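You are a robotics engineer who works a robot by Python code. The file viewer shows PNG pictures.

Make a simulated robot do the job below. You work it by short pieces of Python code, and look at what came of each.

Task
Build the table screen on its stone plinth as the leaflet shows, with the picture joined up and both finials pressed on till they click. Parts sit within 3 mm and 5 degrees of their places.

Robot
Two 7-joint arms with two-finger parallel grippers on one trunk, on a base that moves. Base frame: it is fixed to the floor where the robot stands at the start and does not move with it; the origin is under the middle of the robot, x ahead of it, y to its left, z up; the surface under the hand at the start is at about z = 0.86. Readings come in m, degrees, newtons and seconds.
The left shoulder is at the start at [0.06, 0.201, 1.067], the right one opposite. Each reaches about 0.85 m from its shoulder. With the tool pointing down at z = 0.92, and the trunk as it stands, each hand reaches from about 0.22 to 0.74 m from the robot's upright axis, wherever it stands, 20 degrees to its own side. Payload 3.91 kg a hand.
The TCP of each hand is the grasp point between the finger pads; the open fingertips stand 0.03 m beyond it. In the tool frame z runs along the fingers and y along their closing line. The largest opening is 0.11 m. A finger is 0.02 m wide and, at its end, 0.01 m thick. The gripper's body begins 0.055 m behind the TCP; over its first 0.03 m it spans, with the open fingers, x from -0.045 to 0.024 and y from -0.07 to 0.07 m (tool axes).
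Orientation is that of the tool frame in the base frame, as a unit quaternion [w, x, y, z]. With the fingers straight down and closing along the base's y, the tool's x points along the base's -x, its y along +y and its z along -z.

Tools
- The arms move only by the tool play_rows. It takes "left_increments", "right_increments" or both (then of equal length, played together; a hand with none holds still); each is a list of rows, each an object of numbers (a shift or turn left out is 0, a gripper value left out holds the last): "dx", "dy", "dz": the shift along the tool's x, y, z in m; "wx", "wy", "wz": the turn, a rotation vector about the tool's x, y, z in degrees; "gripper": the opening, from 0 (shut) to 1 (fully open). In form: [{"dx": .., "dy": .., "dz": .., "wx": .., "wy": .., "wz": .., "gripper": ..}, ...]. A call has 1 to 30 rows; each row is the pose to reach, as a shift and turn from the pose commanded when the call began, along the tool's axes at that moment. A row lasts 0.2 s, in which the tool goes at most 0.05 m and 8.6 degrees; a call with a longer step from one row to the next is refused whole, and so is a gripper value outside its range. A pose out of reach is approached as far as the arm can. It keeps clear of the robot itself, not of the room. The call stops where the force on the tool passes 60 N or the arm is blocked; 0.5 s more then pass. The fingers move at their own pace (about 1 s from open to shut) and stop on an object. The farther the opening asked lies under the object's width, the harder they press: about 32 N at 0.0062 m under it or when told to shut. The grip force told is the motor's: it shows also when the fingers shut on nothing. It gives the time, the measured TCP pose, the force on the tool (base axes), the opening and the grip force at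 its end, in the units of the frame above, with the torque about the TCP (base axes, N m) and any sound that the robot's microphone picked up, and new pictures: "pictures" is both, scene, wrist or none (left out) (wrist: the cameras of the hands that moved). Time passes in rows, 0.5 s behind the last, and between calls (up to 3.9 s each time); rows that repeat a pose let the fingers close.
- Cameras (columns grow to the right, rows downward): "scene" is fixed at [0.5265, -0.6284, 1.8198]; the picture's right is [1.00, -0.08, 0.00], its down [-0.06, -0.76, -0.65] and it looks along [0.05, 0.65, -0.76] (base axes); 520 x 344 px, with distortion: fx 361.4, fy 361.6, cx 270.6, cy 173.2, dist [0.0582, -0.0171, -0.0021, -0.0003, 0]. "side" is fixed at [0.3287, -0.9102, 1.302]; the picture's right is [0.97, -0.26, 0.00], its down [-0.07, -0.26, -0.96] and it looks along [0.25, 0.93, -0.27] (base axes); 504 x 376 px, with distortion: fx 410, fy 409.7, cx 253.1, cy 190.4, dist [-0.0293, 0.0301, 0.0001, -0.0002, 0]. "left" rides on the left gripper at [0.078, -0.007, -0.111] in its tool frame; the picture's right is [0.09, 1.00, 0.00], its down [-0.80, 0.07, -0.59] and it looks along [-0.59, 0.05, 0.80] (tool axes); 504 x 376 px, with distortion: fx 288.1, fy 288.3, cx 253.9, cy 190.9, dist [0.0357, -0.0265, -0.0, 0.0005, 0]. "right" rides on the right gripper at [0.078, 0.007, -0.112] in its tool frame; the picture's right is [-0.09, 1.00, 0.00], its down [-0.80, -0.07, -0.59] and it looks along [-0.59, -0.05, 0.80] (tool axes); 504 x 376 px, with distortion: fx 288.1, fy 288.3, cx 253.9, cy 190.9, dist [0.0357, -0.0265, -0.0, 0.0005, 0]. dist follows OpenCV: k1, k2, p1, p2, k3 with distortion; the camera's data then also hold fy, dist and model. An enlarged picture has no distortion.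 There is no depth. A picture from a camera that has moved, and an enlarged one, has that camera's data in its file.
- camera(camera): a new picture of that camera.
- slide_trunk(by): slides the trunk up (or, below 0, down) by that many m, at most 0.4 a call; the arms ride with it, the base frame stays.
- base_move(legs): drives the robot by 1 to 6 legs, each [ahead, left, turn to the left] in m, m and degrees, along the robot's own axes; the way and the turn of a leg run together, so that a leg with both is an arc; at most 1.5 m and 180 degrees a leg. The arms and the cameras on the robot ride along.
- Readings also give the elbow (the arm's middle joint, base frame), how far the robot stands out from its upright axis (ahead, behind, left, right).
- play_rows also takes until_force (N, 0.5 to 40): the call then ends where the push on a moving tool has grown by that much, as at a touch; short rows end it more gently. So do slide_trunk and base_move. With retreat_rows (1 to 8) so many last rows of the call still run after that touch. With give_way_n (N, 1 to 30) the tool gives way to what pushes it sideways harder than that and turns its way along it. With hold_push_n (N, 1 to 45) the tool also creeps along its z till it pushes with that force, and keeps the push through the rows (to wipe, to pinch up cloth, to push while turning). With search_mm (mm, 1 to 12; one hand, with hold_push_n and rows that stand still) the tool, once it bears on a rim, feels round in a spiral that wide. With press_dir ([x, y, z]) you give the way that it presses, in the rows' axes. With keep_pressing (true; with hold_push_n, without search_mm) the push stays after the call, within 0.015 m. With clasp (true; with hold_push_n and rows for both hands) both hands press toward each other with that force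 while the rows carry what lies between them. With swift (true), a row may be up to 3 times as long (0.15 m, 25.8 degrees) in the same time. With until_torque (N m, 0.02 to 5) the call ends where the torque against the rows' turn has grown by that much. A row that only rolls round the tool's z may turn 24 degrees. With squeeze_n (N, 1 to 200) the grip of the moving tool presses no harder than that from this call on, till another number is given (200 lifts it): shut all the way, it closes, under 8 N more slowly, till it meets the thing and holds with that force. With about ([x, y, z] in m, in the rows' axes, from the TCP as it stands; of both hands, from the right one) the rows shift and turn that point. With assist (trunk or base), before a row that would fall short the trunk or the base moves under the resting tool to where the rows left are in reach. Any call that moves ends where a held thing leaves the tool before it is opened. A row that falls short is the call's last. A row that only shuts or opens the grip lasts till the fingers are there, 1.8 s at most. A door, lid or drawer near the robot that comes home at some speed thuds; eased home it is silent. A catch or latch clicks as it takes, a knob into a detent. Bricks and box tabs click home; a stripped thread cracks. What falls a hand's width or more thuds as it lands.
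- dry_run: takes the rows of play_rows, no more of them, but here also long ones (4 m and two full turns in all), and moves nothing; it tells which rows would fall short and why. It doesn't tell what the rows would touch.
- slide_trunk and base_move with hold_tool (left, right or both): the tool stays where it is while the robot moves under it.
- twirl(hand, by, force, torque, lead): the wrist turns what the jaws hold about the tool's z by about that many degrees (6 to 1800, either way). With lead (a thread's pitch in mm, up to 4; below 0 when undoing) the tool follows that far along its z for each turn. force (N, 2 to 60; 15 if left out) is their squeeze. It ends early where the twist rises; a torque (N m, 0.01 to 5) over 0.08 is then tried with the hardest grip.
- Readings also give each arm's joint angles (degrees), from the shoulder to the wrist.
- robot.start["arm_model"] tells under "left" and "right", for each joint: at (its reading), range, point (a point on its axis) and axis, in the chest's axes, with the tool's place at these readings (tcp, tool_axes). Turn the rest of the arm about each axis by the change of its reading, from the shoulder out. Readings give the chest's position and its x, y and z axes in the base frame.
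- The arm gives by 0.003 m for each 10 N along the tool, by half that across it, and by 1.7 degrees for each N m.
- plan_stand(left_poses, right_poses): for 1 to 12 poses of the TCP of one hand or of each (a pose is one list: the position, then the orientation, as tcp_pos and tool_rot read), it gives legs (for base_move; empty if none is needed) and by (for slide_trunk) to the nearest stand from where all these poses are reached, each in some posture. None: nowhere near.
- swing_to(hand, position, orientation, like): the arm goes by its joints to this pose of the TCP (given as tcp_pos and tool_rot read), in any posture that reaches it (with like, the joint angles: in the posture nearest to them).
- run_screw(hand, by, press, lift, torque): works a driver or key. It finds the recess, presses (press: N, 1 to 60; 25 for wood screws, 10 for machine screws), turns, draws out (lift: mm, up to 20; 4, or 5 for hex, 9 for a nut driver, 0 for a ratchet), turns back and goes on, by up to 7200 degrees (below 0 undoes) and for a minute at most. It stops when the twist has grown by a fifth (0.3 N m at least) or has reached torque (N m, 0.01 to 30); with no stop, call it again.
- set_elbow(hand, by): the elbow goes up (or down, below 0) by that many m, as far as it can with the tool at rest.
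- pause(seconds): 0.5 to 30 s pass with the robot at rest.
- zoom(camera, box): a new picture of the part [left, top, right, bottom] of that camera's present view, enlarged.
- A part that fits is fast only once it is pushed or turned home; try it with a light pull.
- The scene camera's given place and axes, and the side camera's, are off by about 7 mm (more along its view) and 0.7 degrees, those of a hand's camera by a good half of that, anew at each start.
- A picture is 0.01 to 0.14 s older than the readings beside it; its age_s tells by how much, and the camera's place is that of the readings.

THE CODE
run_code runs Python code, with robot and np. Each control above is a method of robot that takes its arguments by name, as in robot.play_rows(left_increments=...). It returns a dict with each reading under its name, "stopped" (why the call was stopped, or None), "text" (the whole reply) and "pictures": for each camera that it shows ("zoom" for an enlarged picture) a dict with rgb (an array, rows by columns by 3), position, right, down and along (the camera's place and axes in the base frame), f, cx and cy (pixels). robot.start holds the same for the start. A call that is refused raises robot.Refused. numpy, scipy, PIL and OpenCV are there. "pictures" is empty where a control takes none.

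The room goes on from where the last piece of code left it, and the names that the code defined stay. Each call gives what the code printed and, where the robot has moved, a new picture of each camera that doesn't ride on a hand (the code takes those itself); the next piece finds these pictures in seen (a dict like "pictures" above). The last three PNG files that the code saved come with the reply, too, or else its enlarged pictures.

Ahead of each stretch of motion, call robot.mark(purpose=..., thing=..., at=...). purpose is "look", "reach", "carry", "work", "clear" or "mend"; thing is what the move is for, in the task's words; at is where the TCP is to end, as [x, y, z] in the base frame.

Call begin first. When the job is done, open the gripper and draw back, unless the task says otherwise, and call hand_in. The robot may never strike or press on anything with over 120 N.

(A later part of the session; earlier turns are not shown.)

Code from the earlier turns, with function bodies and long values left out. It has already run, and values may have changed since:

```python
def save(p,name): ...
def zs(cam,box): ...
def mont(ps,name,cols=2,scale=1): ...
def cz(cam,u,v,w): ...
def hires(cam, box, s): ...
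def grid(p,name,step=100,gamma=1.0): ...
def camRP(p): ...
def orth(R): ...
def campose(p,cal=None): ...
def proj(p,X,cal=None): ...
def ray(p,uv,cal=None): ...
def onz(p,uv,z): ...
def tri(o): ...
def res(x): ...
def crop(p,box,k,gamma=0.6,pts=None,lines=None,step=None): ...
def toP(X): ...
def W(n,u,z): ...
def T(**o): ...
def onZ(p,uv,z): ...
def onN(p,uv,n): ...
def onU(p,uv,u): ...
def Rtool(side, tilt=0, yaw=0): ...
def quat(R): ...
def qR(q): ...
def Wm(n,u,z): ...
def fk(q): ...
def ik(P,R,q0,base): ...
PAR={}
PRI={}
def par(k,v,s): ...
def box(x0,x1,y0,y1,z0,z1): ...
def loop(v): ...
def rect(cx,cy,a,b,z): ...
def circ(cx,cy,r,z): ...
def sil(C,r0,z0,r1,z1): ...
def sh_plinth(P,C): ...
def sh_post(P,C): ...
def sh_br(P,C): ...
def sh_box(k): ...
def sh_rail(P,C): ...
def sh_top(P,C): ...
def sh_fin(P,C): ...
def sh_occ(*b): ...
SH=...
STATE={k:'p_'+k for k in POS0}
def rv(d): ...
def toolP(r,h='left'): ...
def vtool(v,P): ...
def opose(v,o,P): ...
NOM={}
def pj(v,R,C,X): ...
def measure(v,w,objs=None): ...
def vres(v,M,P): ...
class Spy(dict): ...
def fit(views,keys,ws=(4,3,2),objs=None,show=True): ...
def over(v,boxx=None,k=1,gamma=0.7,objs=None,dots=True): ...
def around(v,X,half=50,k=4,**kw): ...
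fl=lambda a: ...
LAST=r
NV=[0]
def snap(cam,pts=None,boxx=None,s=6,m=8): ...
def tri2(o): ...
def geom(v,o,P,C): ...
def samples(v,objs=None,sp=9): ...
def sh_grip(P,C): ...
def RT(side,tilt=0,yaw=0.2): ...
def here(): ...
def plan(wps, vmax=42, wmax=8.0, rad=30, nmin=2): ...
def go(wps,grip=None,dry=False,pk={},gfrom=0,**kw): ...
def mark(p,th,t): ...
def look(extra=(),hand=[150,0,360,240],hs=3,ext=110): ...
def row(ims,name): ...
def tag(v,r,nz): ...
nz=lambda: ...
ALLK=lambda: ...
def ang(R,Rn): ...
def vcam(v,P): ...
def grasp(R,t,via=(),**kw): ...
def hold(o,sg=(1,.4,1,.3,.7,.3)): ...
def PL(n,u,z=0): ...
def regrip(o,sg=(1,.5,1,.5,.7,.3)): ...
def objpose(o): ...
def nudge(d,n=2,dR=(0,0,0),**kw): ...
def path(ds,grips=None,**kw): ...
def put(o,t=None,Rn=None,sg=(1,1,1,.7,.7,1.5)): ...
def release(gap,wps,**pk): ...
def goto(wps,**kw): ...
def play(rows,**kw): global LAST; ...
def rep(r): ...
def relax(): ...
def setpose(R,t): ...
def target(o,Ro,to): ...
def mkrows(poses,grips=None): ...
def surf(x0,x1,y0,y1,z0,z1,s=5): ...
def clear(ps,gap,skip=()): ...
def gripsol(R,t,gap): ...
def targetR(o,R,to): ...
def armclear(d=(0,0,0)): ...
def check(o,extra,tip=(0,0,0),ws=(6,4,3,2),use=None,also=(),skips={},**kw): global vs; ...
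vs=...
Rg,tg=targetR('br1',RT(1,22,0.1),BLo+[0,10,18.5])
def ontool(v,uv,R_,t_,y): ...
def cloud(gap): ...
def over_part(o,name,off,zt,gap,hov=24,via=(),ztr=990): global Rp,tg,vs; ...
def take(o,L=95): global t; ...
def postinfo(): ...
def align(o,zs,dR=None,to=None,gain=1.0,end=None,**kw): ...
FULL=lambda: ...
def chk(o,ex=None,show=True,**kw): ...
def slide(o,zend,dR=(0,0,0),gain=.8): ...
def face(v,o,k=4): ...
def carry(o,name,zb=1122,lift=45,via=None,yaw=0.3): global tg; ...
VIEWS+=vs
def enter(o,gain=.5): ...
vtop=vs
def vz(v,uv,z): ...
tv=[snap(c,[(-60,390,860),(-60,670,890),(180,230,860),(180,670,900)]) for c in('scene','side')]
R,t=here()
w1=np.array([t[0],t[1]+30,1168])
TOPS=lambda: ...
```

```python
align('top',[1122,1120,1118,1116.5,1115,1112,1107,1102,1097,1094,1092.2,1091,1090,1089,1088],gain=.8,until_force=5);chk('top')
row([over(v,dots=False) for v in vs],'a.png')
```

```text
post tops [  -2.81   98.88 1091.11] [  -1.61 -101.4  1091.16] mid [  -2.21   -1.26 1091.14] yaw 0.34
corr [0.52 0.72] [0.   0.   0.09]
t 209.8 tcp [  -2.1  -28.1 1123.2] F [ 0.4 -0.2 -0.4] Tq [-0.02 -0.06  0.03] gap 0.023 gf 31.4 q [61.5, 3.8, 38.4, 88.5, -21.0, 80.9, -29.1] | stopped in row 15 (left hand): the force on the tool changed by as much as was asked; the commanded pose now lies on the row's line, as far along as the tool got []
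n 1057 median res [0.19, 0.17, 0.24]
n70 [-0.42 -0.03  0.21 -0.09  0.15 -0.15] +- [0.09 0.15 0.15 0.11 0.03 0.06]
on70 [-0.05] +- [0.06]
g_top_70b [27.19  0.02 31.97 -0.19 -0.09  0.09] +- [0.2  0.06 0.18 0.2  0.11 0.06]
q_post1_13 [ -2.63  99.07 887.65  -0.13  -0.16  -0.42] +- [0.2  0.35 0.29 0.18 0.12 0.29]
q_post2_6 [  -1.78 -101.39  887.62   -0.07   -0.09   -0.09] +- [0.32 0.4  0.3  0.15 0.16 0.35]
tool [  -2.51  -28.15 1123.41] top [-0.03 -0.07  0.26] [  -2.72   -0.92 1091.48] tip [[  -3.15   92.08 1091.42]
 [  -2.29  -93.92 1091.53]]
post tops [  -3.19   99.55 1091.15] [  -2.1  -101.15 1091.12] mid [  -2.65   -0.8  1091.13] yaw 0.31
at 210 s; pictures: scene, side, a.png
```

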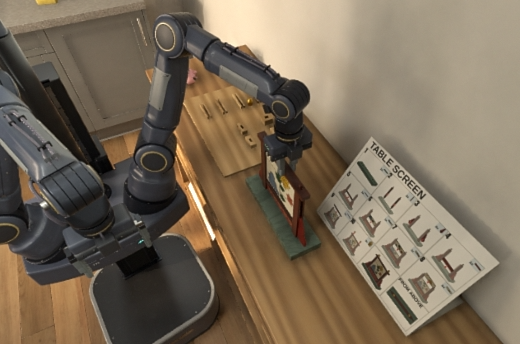

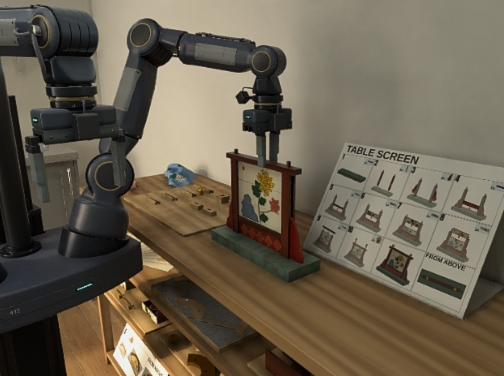

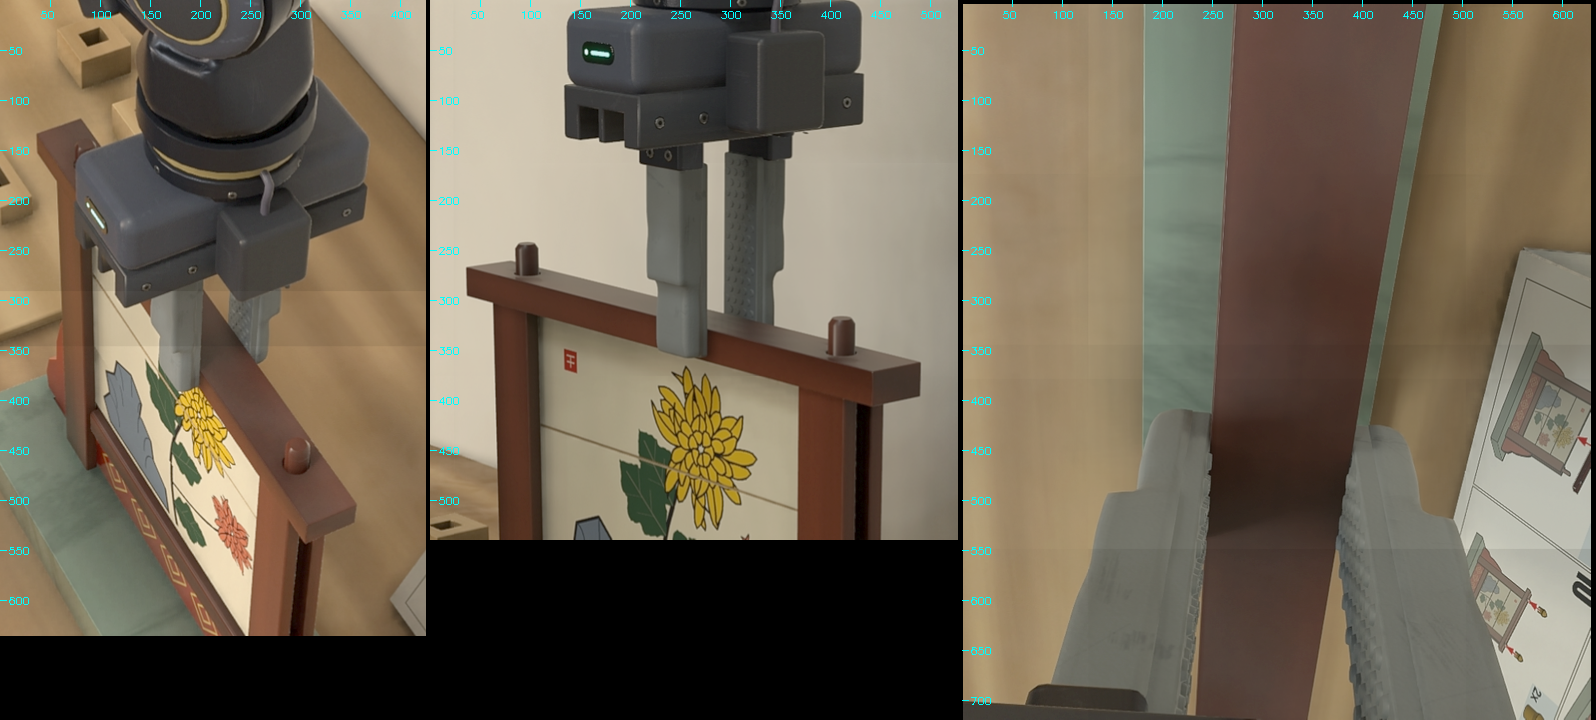

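```python
put('top');relax();R,t=here()
w1=np.array([t[0]+20,t[1]+10,1168])
mark('clear','top rail',w1)
release(42,[(R,t+[0,0,35]),(R,w1)],rad=15,vmax=30)
RF=RT(1,0,90.2)
def over_fin(o,name,via=()):
    global vs,tg,Rp
    b=objpose(o)[1];tg=np.r_[b[:2],906];Rp=RF
    wp=list(via)+[(Rp,(tg[0],tg[1],1000)),(Rp,tg+[0,0,32])]
    ps=plan(wp,rad=35);cl=clear(ps+[(Rp,tg)],42);dr=robot.dry_run(left_increments=mkrows(ps))['text'];print(len(ps),dr)
    if cl>4 and dr.startswith('every'):
        mark('reach',name,tg);goto(wp,pk=dict(rad=35),grip=42)
        vs=look([b+[0,20,0],b+[0,-20,0]]);fit(vs,[nz(),'o'+nz()],ws=(10,6,4,3,2));fit(vs,[nz(),'o'+nz(),STATE[o]],ws=(3,2))
        print(here()[1],wp[-1][1],ang(here()[0],Rp))
        row([over(v,k=k) for v,k in zip(vs,(1.3,1.3,1))],'a.png')
over_fin('fin1','first finial',via=[(RT(1,0,45),(125,110,1140))])
```

```text
t 211.5 tcp [  17.2  -19.2 1167.7] F [ 0.1 -0.  -1.3] Tq [-0.   -0.03 -0.02] gap 0.0421 gf 0.1 q [61.4, 3.4, 37.2, 79.6, -20.2, 89.1, -33.3] | None []
clearance {('top', 'fing'): (23.6, 2), ('fin1', 'fing'): (6.4, 15), ('hp2', 'fing'): (21.0, 15)}
15 every row is in reach
t 215.1 tcp [155.8 244.  936.8] F [-0.1  0.1  0.1] Tq [0.01 0.01 0.  ] gap 0.0421 gf 0.0 q [89.7, 16.8, 8.7, 92.5, -6.8, 51.1, 3.7] | None []
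n 519 median res [0.16, 0.45, 0.17]
n72 [ 0.17  1.45 -0.45 -0.02 -0.15 -0.17] +- [0.13 0.17 0.26 0.14 0.09 0.12]
on72 [-0.05] +- [0.06]
n 519 median res [0.12, 0.45, 0.13]
n72 [-0.12  1.02  0.18  0.08 -0.15 -0.11] +- [0.24 0.33 0.49 0.15 0.1  0.13]
on72 [-0.05] +- [0.06]
p_fin1 [156.51 244.15 868.31   0.     0.     0.02] +- [0.28 0.26 0.52 0.02 0.02 1.82]
[155.7198 245.0182 936.9837] [156.6413 244.5435 938.    ] [ 0.08 -0.15  0.06]
at 215 s; pictures: scene, side, a.png
```

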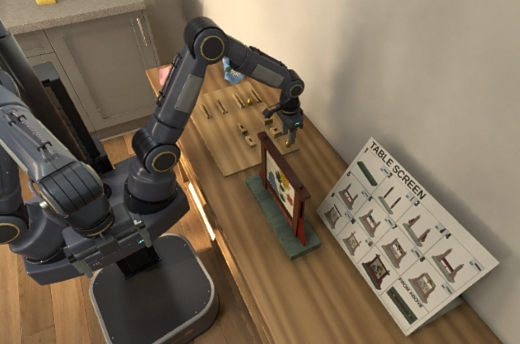

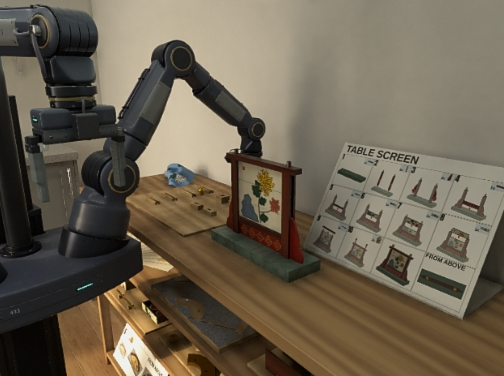

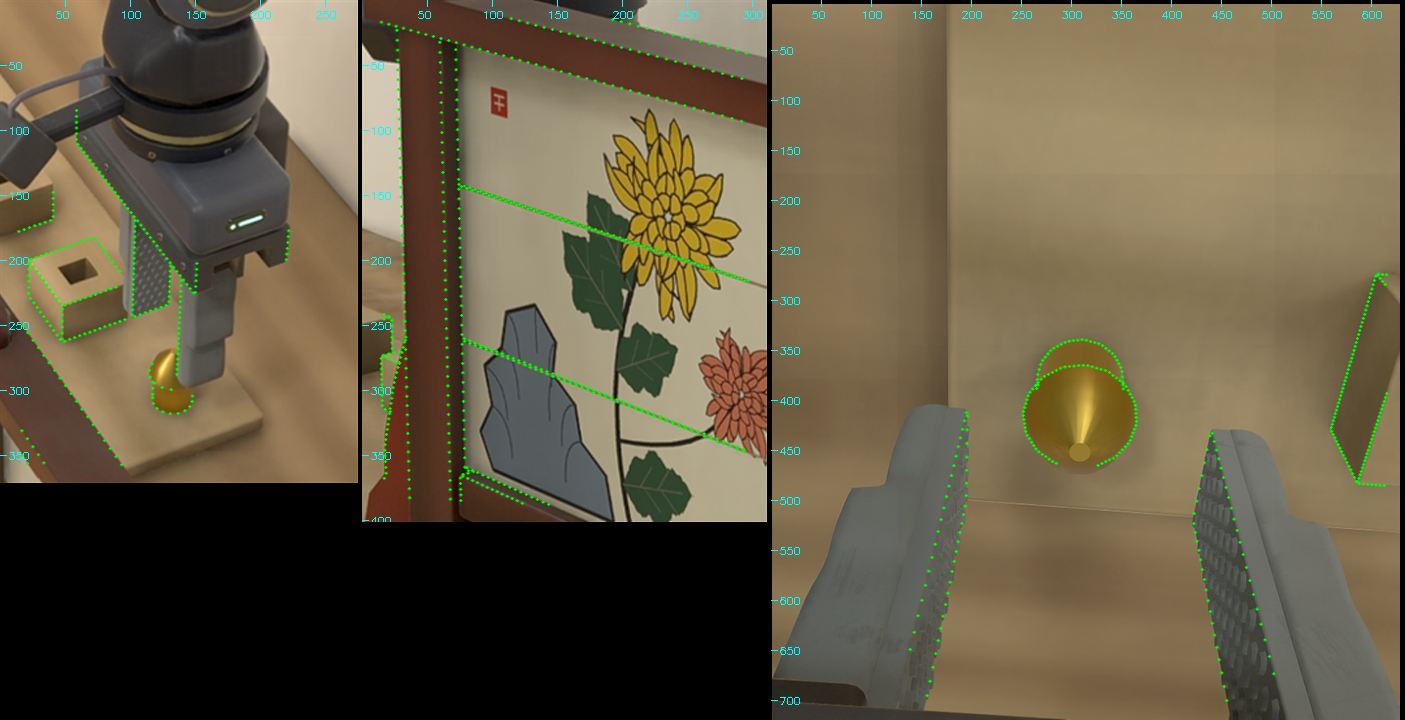

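```python
def pintop(p):
    R,t=objpose(p);return t+R@[0,0,229.5]
def regrip(o,sg=(1,.5,1,.5,.7,.3)):
    if o[0]=='f': sg=(1,.5,1,1,3,.01)
    k0=STATE[o];k='g_%s_%db'%(o,NV[0]);NOM[k]=NOM[k0];par(k,PAR[k0],sg);STATE[o]=k
    for v in vs: v['state'][o]=k
def chkf(o,p,**kw):
    X=pintop(p)
    check(o,[X+[0,50,-70],X+[0,-50,-70],X+[0,0,20]],[(0,0,18)],also=[p,'top'],skips={2:[k for k in STATE if STATE[k][0]=='q' and k not in(p,'top')]},**kw)
    print('pin',pintop(p),'err',objpose(o)[1]-pintop(p))
    row([over(v,k=k) for v,k in zip(vs,(1.3,1.3,1))],'a.png')
def carryf(o,p,name,via):
    global tg
    tg=np.r_[objpose(o)[1][:2],906];take(o,20)
    t=here()[1];relax()
    Rg,tg=targetR(o,RF,pintop(p)+[0,0,6])
    wp=[(here()[0],t+[0,0,45]),(Rg,via),(Rg,tg+[0,0,26]),(Rg,tg)]
    ps=[(here()[0],t+[0,0,3])]+plan(wp,rad=28,vmax=38)
    cl=clear(ps[2:],23);dr=robot.dry_run(left_increments=mkrows(ps))['text'];print(len(ps),dr)
    if cl>2 and dr.startswith('every') and 0.017<LAST['left_finger_gap']<0.025:
        mark('carry',name,tg);play(mkrows(ps));setpose(*ps[-1]);chkf(o,p,ws=(10,6,4,3,2))
carryf('fin1','post2','first finial',(90,70,1180))
```

```text
t 217.2 tcp [157.1 245.1 908.3] F [-0.1  0.7  0.2] Tq [ 0.02 -0.03 -0.02] gap 0.0205 gf 31.8 q [89.1, 20.3, 7.9, 93.1, -7.5, 47.0, 4.2] | None []
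g_fin1_73 [ 0.      0.     37.6879  0.      0.      0.    ]
n 419 median res [0.17, 0.5, 0.09]
n73 [ 0.1  -0.56 -0.77  0.05 -0.07 -0.02] +- [0.28 0.35 0.59 0.16 0.13 0.15]
on73 [0.13] +- [0.06]
g_fin1_73b [ 0.97 -0.15 38.49  0.16  0.03 -0.  ] +- [0.34 0.17 0.55 0.73 0.95 0.01]
tool [157.16 244.55 907.53] fin1 [-0.1  -0.04  0.17] [156.24 244.43 869.04] tip [156.24 244.43 869.04]
clearance {('post2', 'fing'): (14.4, 15)}
18 every row is in reach
t 221.4 tcp [   1.1 -102.5 1159.2] F [-0.4 -0.1 -0.5] Tq [ 0.04  0.   -0.02] gap 0.0205 gf 32.2 q [45.3, 16.0, 36.9, 70.5, -29.4, 92.5, 70.1] | None []
n 914 median res [0.23, 0.15, 0.22]
n74 [-0.84  0.34  0.66  0.01 -0.06 -0.11] +- [0.08 0.11 0.1  0.04 0.02 0.06]
on74 [0.15] +- [0.05]
g_fin1_74b [ 1.04 -0.27 38.43  0.68  0.03  0.  ] +- [0.16 0.17 0.17 0.59 0.53 0.01]
q_post2_6 [  -1.73 -101.45  887.61   -0.06    0.09    0.02] +- [0.24 0.24 0.3  0.09 0.1  0.32]
q_top_70 [  -2.38   -1.29 1091.47   -0.06    0.03    0.39] +- [0.13 0.11 0.11 0.07 0.22 0.09]
tool [   0.23 -102.2  1159.86] fin1 [-0.67 -0.03  0.09] [  -0.77 -102.47 1121.43] tip [[  -0.77 -102.26 1139.43]]
pin [  -1.3588 -101.2255 1117.11  ] err [ 0.5937 -1.2477  4.3173]
at 221 s; pictures: scene, side, a.png
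```

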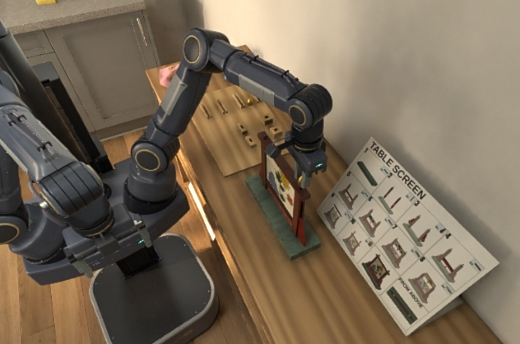

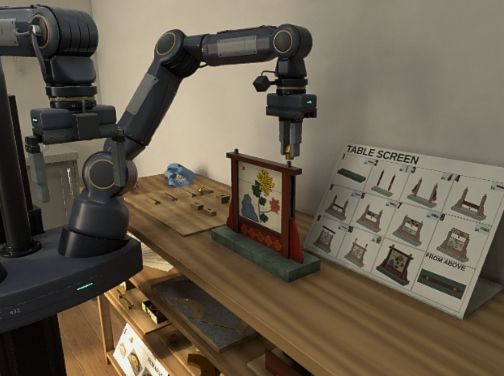

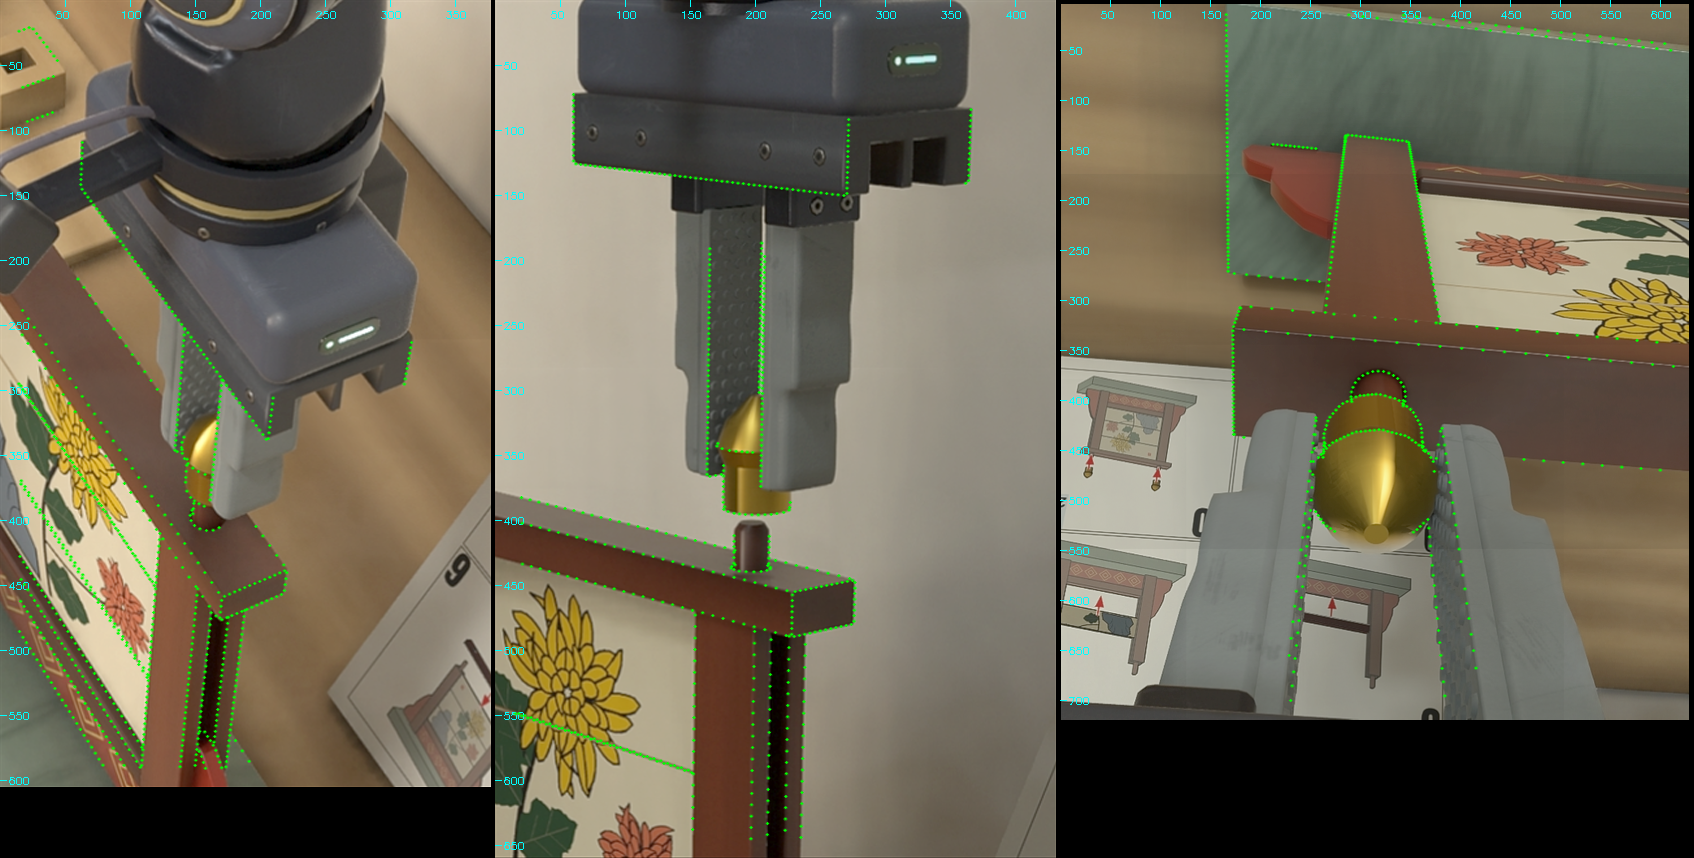

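```python
c=(-0.6,1.0)
path([(*c,-.7),(*c,-2),(*c,-3.5),(*c,-5),(*c,-7),(*c,-10),(*c,-13),(*c,-15),(*c,-16.5),(*c,-18),(*c,-19)],until_force=5)
chkf('fin1','post2')
```

```text
t 224.0 tcp [  -2.3  -99.6 1142.8] F [ 0.5 -0.7  3.5] Tq [0.13 0.01 0.02] gap 0.0205 gf 32.2 q [46.0, 15.7, 36.3, 73.8, -29.1, 89.4, 70.4] | None ['heard: snap']
n 900 median res [0.25, 0.17, 0.19]
n75 [ 0.51 -0.71  0.3  -0.04 -0.06 -0.11] +- [0.08 0.11 0.11 0.04 0.02 0.06]
on75 [0.17] +- [0.05]
g_fin1_75b [ 0.98 -0.23 38.45  0.54 -0.07  0.  ] +- [0.18 0.2  0.22 0.65 0.6  0.01]
q_post2_6 [  -1.71 -101.35  887.61   -0.3    -0.12    0.07] +- [0.25 0.24 0.3  0.1  0.1  0.33]
q_top_70 [  -2.67   -0.9  1091.5    -0.05   -0.05    0.15] +- [0.14 0.12 0.11 0.07 0.23 0.09]
tool [  -1.76 -100.34 1143.1 ] fin1 [-0.47 -0.15  0.08] [  -2.68 -100.53 1104.65] tip [[  -2.73 -100.38 1122.64]]
pin [  -2.211  -100.149  1117.1032] err [ -0.4732  -0.3827 -12.458 ]
at 224 s; pictures: scene, side, a.png
```

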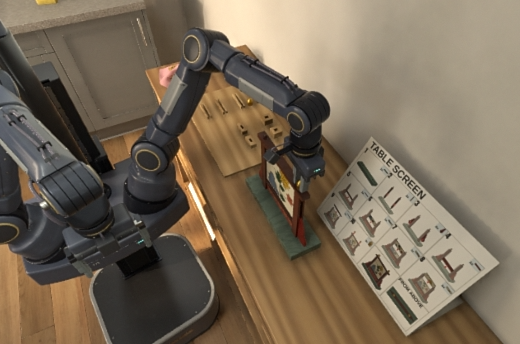

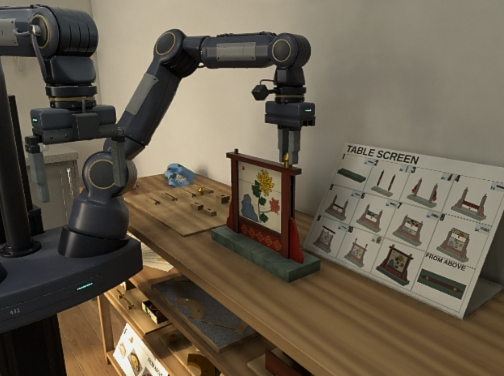

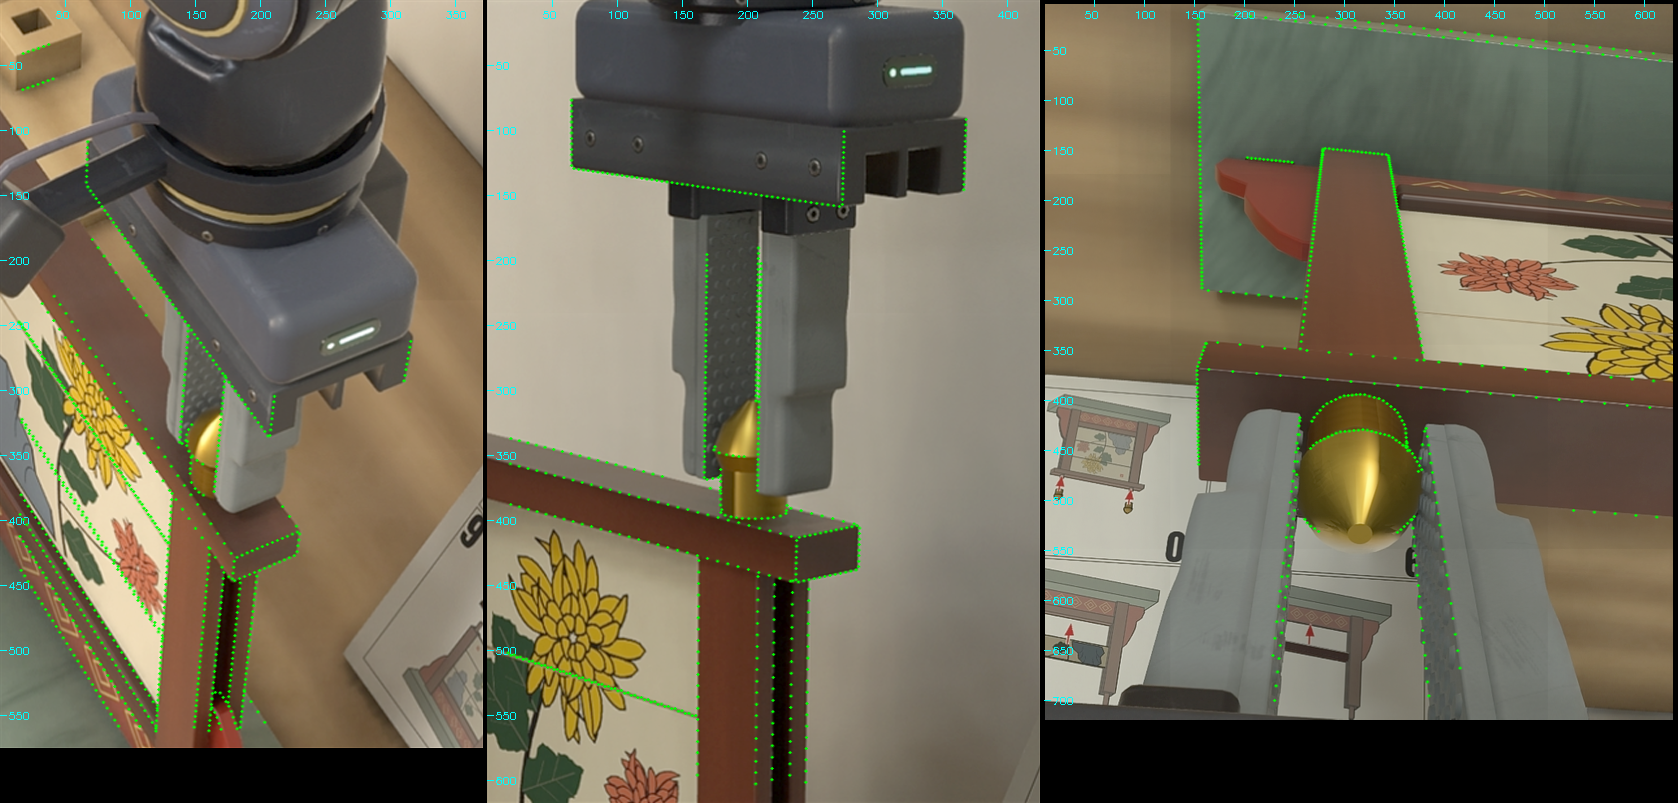

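```python
def pull(o,p,name,up):
    for k in(p,'top'): PRI[STATE[k]][1][2]=2
    mark('work',name,here()[1]+[0,0,1.5])
    z0=objpose(o)[1][2];Rr,tr=objpose('top');s=1 if p=='post1' else -1;e0=(tr+Rr@[0,100*s,0])[2]
    R,t=here();path([(0,0,up/2),(0,0,up)],until_force=8);setpose(R,t+[0,0,1.3])
    chkf(o,p);Rr,tr=objpose('top');print('finial rose',objpose(o)[1][2]-z0,'rail end rose',(tr+Rr@[0,100*s,0])[2]-e0)
pull('fin1','post2','first finial',3.4)
```

```text
t 224.9 tcp [  -1.9 -100.3 1144.1] F [ 0.9 -0.2 -1.9] Tq [ 0.11 -0.04 -0.01] gap 0.0205 gf 32.0 q [45.8, 15.6, 36.3, 73.7, -29.0, 89.7, 70.5] | None []
n 908 median res [0.25, 0.16, 0.2]
n76 [-0.43 -0.   -0.09 -0.03 -0.03 -0.07] +- [0.08 0.11 0.11 0.04 0.02 0.06]
on76 [0.13] +- [0.05]
g_fin1_76b [ 0.93 -0.18 38.46  0.38 -0.22  0.  ] +- [0.18 0.2  0.22 0.64 0.58 0.01]
q_post2_6 [  -1.98 -101.3   887.74   -0.31   -0.23    0.11] +- [0.24 0.23 1.25 0.09 0.1  0.33]
q_top_70 [  -2.98   -0.93 1092.04   -0.32   -0.23    0.01] +- [0.13 0.12 0.11 0.07 0.23 0.09]
tool [  -2.34 -100.33 1144.01] fin1 [-0.18 -0.29  0.01] [  -3.22 -100.37 1105.56] tip [[  -3.31 -100.32 1123.56]]
pin [  -2.9177 -100.0774 1117.2377] err [ -0.301   -0.2972 -11.681 ]
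finial rose 0.9114201075497022 rail end rose 1.0108995685898208
at 225 s; pictures: scene, side, a.png
```

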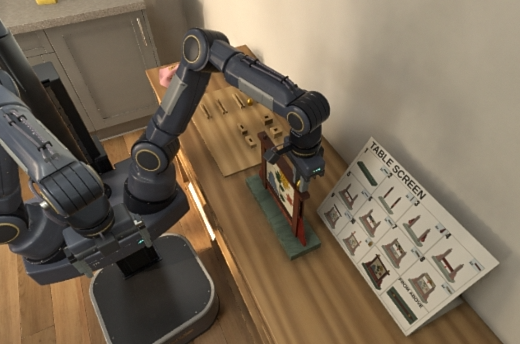

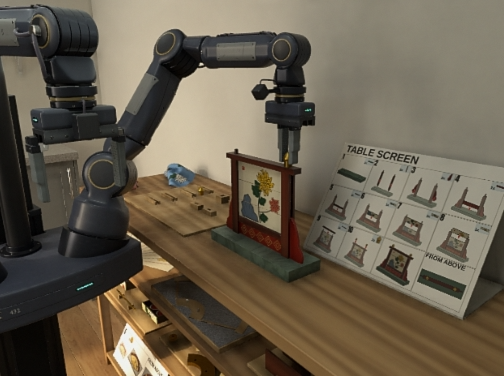

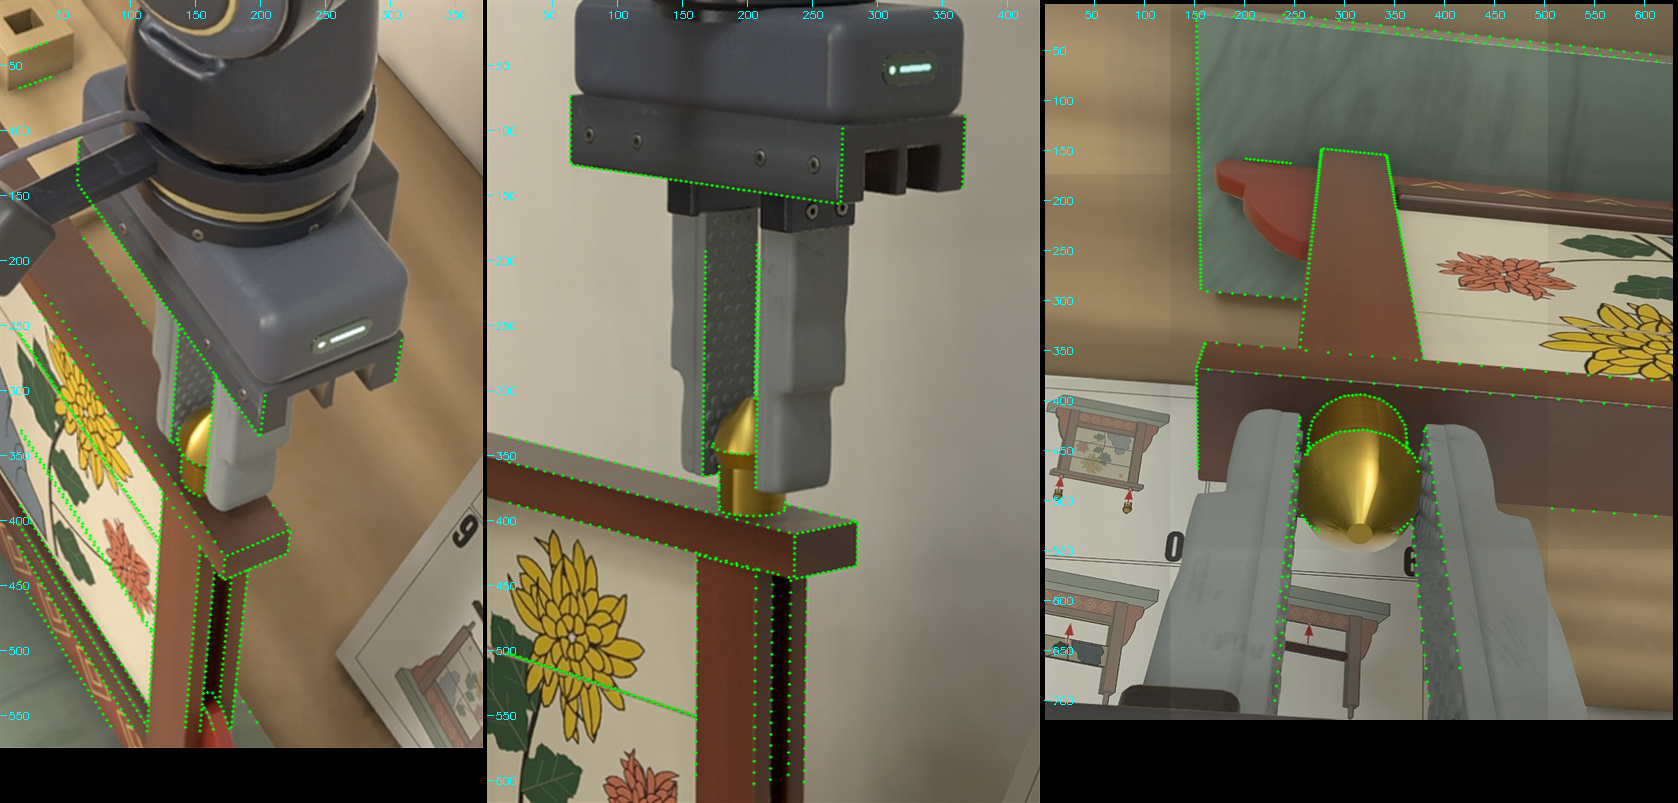

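```python
def setback(o,p,name,d,w1):
    R,t=here();t1=t+d
    put(o,t=np.r_[PL(0,100.13*(1 if p=='post1' else -1))[:2],1104.6],sg=(1,1,1,.5,.5,.01))
    mark('clear',name,w1)
    ps=[(R,t1),(R,t1),(R,t1+[0,0,10]),(R,t1+[0,0,30]),(R,(t1+[0,0,48])*.75+np.array(w1)*.25),(R,np.array(w1,float))]
    play(mkrows(ps,[None,42/110,None,None,None,None]));setpose(*ps[-1])
    PAR[STATE['top']][:]=[-2.3,-1.2,1091.47,0,0,.3]
    for k in('post1','post2'): PAR[STATE[k]][2:5]=[887.6,0,0]
relax();t=here()[1]
setback('fin1','post2','first finial',np.array([.7,-.8,-2.2]),(t[0]+25,t[1]+15,1195))
over_fin('fin2','second finial',via=[(RF,(90,150,1170))])
```

```text
t 227.0 tcp [  23.   -87.1 1194.5] F [-0.2 -0.2  0. ] Tq [ 0.02 -0.02  0.  ] gap 0.0419 gf 0.0 q [44.9, 15.7, 35.0, 62.6, -29.1, 99.0, 65.0] | None []
clearance {('fin2', 'fing'): (6.4, 20), ('h1', 'fing'): (14.6, 20), ('h2', 'fing'): (19.4, 20)}
20 every row is in reach
t 231.5 tcp [131.3 523.7 938.2] F [ 0.6 -0.9 -0.5] Tq [-0.06 -0.03 -0.01] gap 0.0419 gf 0.0 q [109.9, 28.5, -15.2, 75.4, 20.4, 61.0, -47.5] | None []
n 211 median res [0.19, 0.17, 0.12]
n78 [-0.74  0.63 -0.48 -0.01 -0.1  -0.03] +- [0.11 0.17 0.17 0.15 0.09 0.13]
on78 [0.] +- [0.05]
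n 211 median res [0.2, 0.15, 0.12]
n78 [-0.74  0.64 -0.5   0.   -0.09 -0.03] +- [0.19 0.37 0.22 0.15 0.11 0.13]
on78 [0.] +- [0.05]
p_fin2 [129.08 524.5  868.02  -0.    -0.     0.01] +- [0.25 0.38 0.24 0.02 0.02 1.82]
[130.5304 524.3257 937.6988] [129.1366 524.4812 938.    ] [ 0.   -0.09 -0.08]
at 231 s; pictures: scene, side, a.png
```

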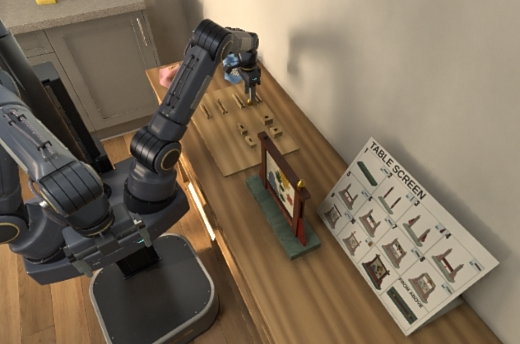

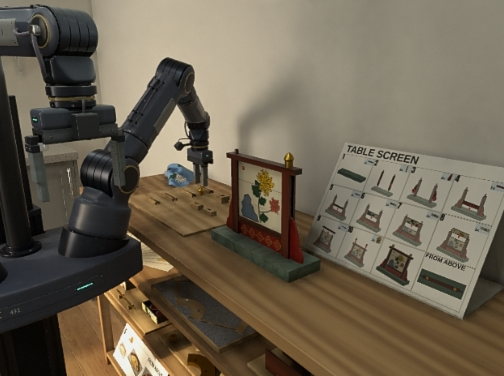

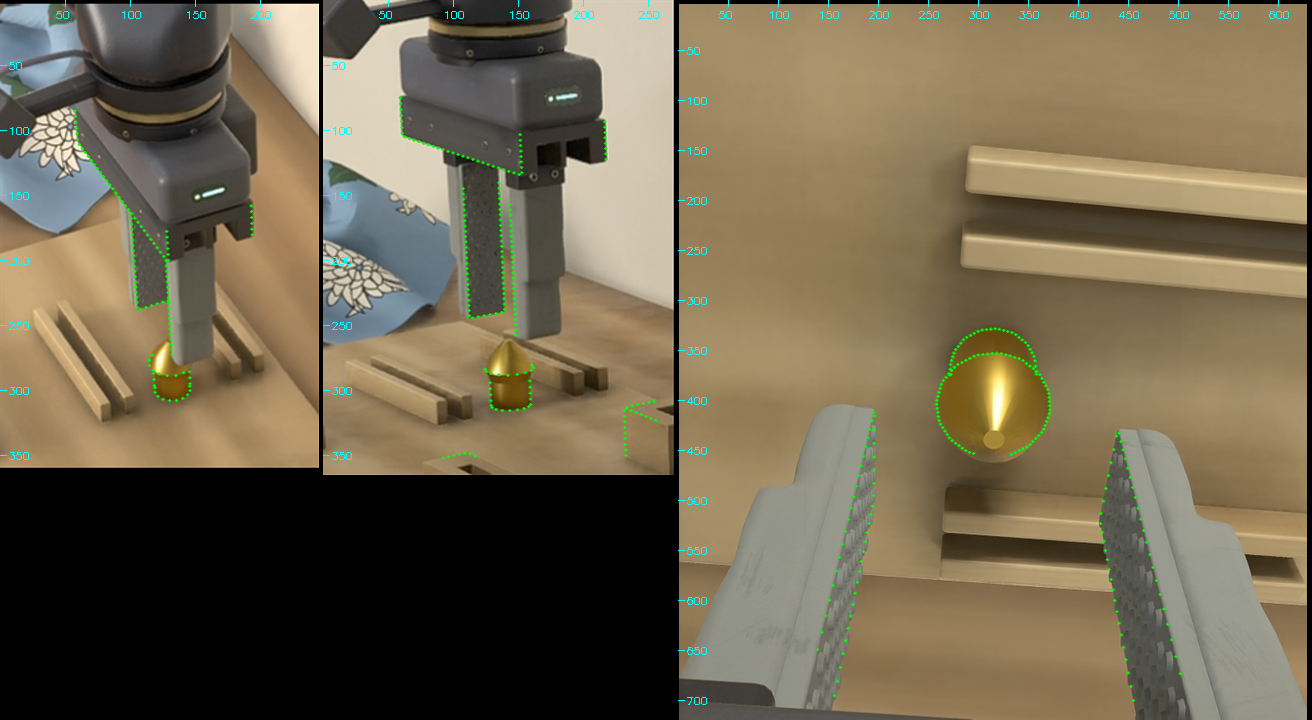

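```python
carryf('fin2','post1','second finial',(45,240,1180))
```

```text
t 234.5 tcp [130.9 523.8 906.9] F [-0.7 -0.1 -1.4] Tq [ 0.03  0.03 -0.03] gap 0.0206 gf 31.9 q [109.7, 31.6, -14.7, 76.2, 21.3, 57.2, -48.2] | None []
g_fin2_79 [-0.      0.     37.9788  0.      0.      0.    ]
n 167 median res [0.22, 0.1, 0.16]
n79 [-0.6   1.05 -0.46  0.03 -0.05 -0.03] +- [0.23 0.45 0.25 0.17 0.13 0.15]
on79 [-0.] +- [0.05]
g_fin2_79b [ 1.31 -0.15 38.31  0.27 -0.36 -0.  ] +- [0.27 0.19 0.32 0.67 0.75 0.01]
tool [130.3  524.89 906.44] fin2 [-0.22 -0.29 -0.07] [128.94 524.77 868.13] tip [128.94 524.77 868.13]
clearance {('post1', 'fing'): (14.3, 16)}
19 every row is in reach
t 239.5 tcp [  -3.5   97.2 1163. ] F [-0.1  0.1 -0.5] Tq [-0.   -0.01  0.03] gap 0.0206 gf 32.2 q [83.0, -17.5, 29.6, 96.0, -3.3, 83.2, 28.7] | None []
n 763 median res [0.14, 0.18, 0.12]
n80 [ 0.21  1.07 -0.03 -0.09  0.01 -0.06] +- [0.09 0.15 0.12 0.03 0.02 0.07]
on80 [-0.07] +- [0.06]
g_fin2_80b [ 1.59 -0.21 38.07  0.55  0.05  0.  ] +- [0.14 0.16 0.19 0.6  0.55 0.01]
q_post1_13 [ -2.94  98.7  887.65   0.12   0.01  -0.54] +- [0.25 0.23 0.3  0.09 0.09 0.34]
q_top_70 [  -2.65   -2.   1091.71   -0.05    0.05    0.24] +- [0.12 0.13 0.1  0.07 0.23 0.09]
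tool [  -3.24   98.29 1162.97] fin2 [-0.51  0.14 -0.1 ] [  -4.89   98.1  1124.91] tip [[  -4.85   98.26 1142.91]]
pin [  -2.8936   98.1966 1117.1542] err [-1.9992 -0.0966  7.7531]
at 239 s; pictures: scene, side, a.png
```

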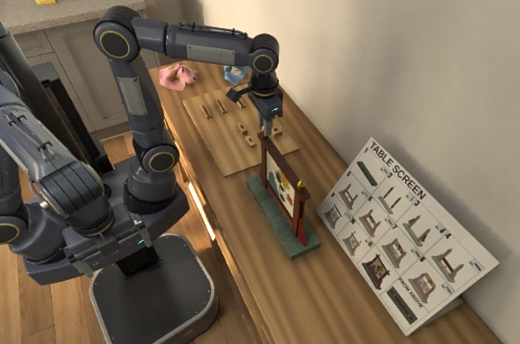

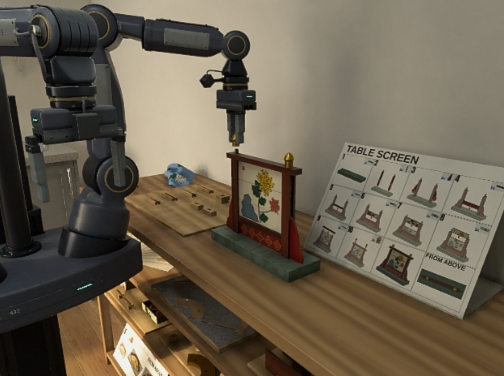

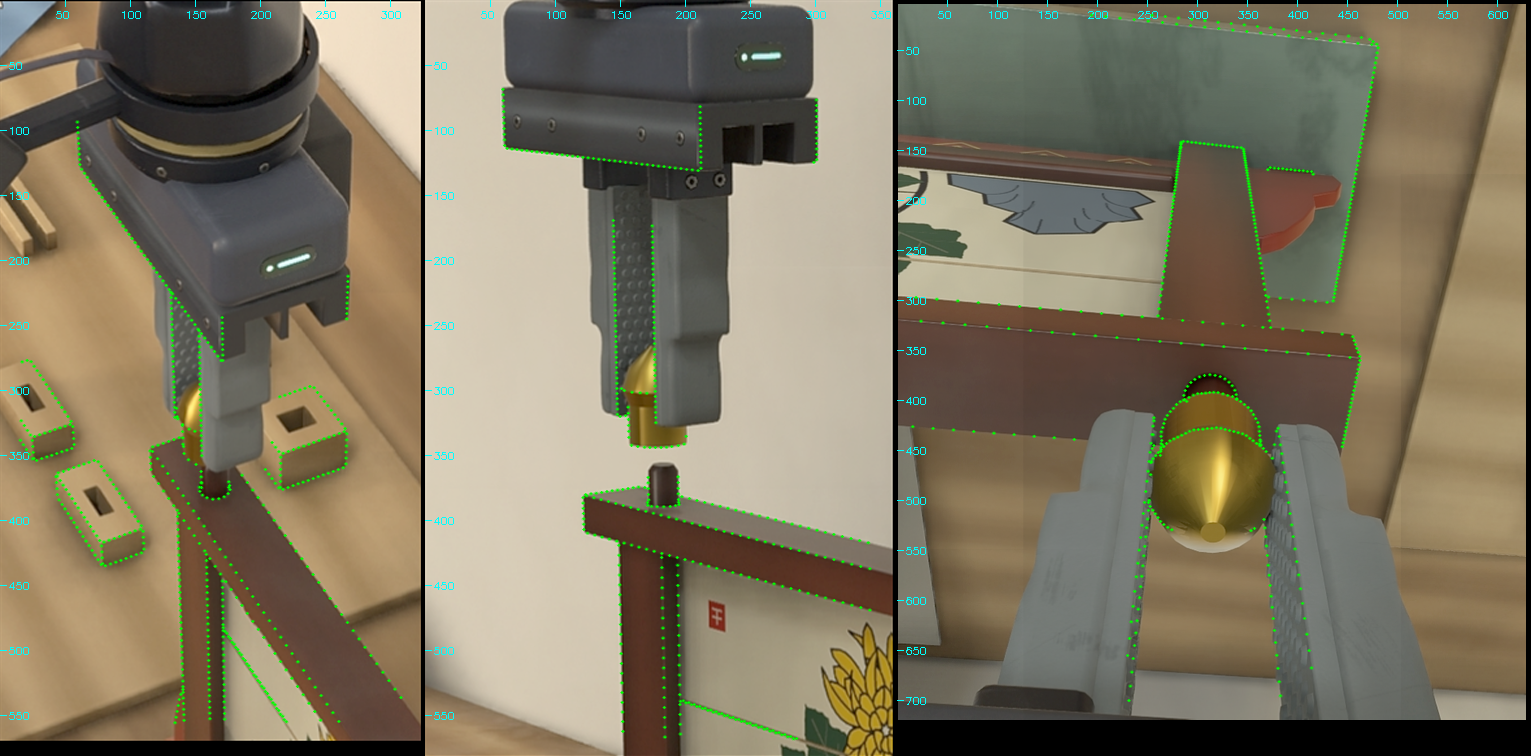

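```python
c=(1.5,0.0);D=20.3
mark('work','second finial',here()[1]+[*c,-D])
path([(*c,-1),(*c,-3.5),(*c,-5.5),(*c,-7),(*c,-8.5),(*c,-10.5),(*c,-13.5),(*c,-D+3.8),(*c,-D+1.8),(*c,-D+.3),(*c,-D-1.2),(*c,-D-2.2)],until_force=7)
chkf('fin2','post1')
```

```text
t 242.6 tcp [  -0.5   97.8 1141.9] F [ 0.3 -0.5  1. ] Tq [0.12 0.04 0.01] gap 0.0206 gf 31.7 q [82.7, -16.5, 29.6, 98.9, -4.0, 79.6, 29.3] | stopped in row 12 (left hand): the force on the tool changed by as much as was asked; the commanded pose now lies on the row's line, as far along as the tool got ['heard: snap']
n 731 median res [0.15, 0.17, 0.12]
n81 [-0.81  0.89  0.6   0.06 -0.09 -0.05] +- [0.09 0.16 0.13 0.04 0.02 0.07]
on81 [-0.08] +- [0.06]
g_fin2_81b [ 1.49 -0.16 38.15  0.43 -0.12  0.  ] +- [0.2  0.21 0.26 0.65 0.68 0.01]
q_post1_13 [ -2.97  98.42 887.65   0.02  -0.02  -0.53] +- [0.26 0.22 0.3  0.09 0.1  0.33]
q_top_70 [  -2.69   -1.7  1091.63   -0.09    0.19    0.23] +- [0.12 0.14 0.1  0.08 0.23 0.08]
tool [  -1.3    98.72 1142.5 ] fin2 [-0.21 -0.   -0.09] [  -2.86   98.7  1104.35] tip [[  -2.86   98.77 1122.35]]
pin [  -3.0597   98.3357 1117.1514] err [  0.1964   0.3661 -12.7981]
at 243 s; pictures: scene, side, a.png
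```

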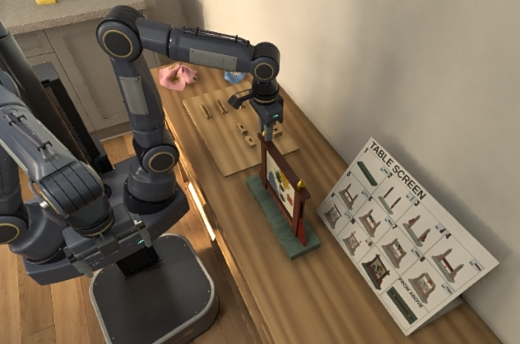

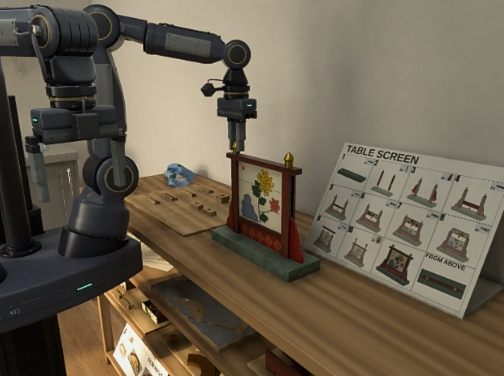

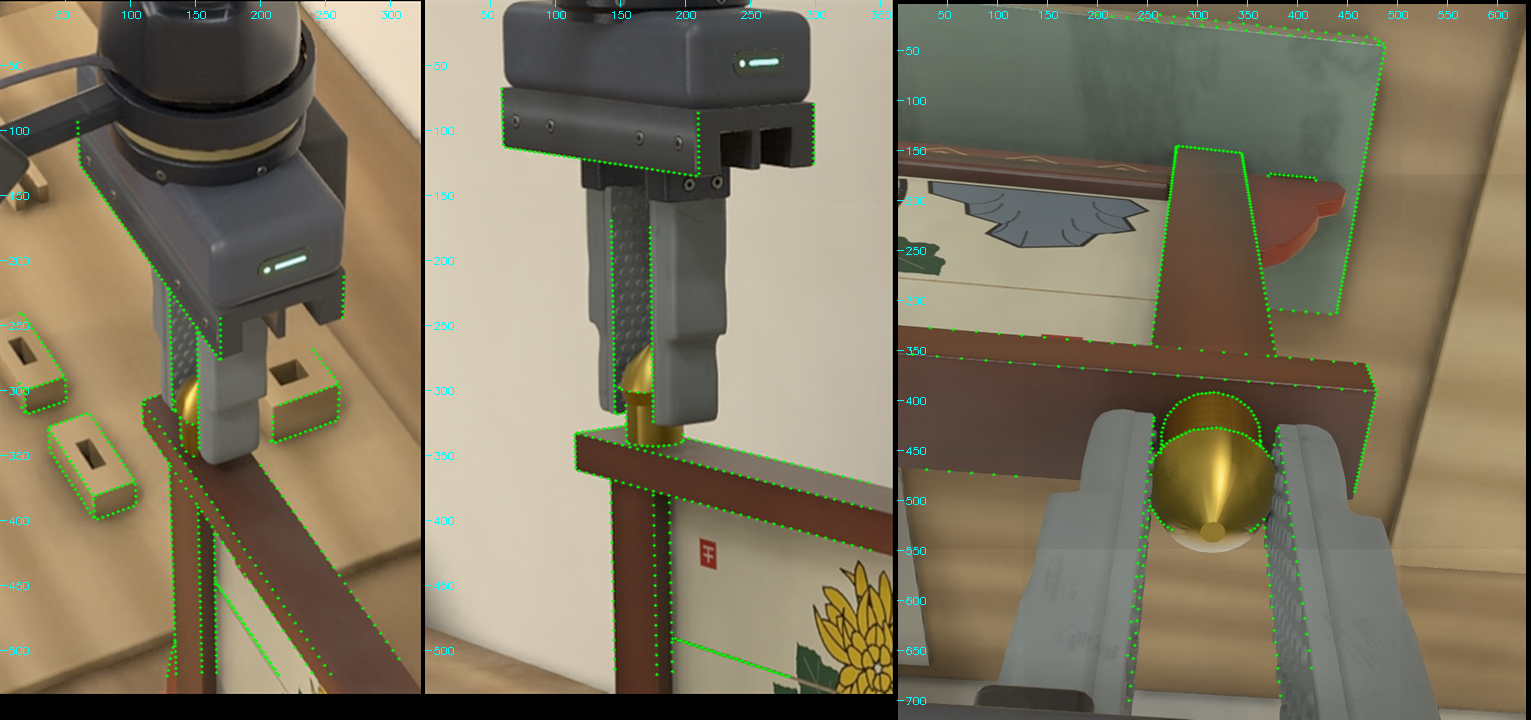

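```python
pull('fin2','post1','second finial',1.8)
```

```text
t 243.2 tcp [  -0.8   98.2 1142.3] F [-0.5  0.9 -2.8] Tq [ 0.1  -0.08  0.02] gap 0.0206 gf 31.9 q [82.7, -16.7, 29.5, 98.9, -4.0, 79.6, 29.2] | None []
n 727 median res [0.13, 0.15, 0.11]
n82 [-0.62  0.8   0.43 -0.07 -0.07 -0.04] +- [0.09 0.16 0.13 0.04 0.02 0.07]
on82 [-0.08] +- [0.07]
g_fin2_82b [ 1.48 -0.14 38.14  0.33 -0.14  0.  ] +- [0.21 0.21 0.26 0.65 0.7  0.01]
q_post1_13 [ -2.98  98.44 887.89  -0.04  -0.05  -0.51] +- [0.27 0.21 1.69 0.09 0.1  0.32]
q_top_70 [  -2.76   -1.55 1091.77   -0.03    0.15    0.25] +- [0.12 0.14 0.1  0.08 0.23 0.09]
tool [  -1.4    98.96 1142.73] fin2 [-0.12 -0.03 -0.08] [  -2.96   98.95 1104.59] tip [[  -2.97   98.99 1122.59]]
pin [  -3.1744   98.6014 1117.3852] err [  0.2161   0.3526 -12.7947]
finial rose 0.23725325887039617 rail end rose 0.25075687189882956
at 243 s; pictures: scene, side, a.png
```

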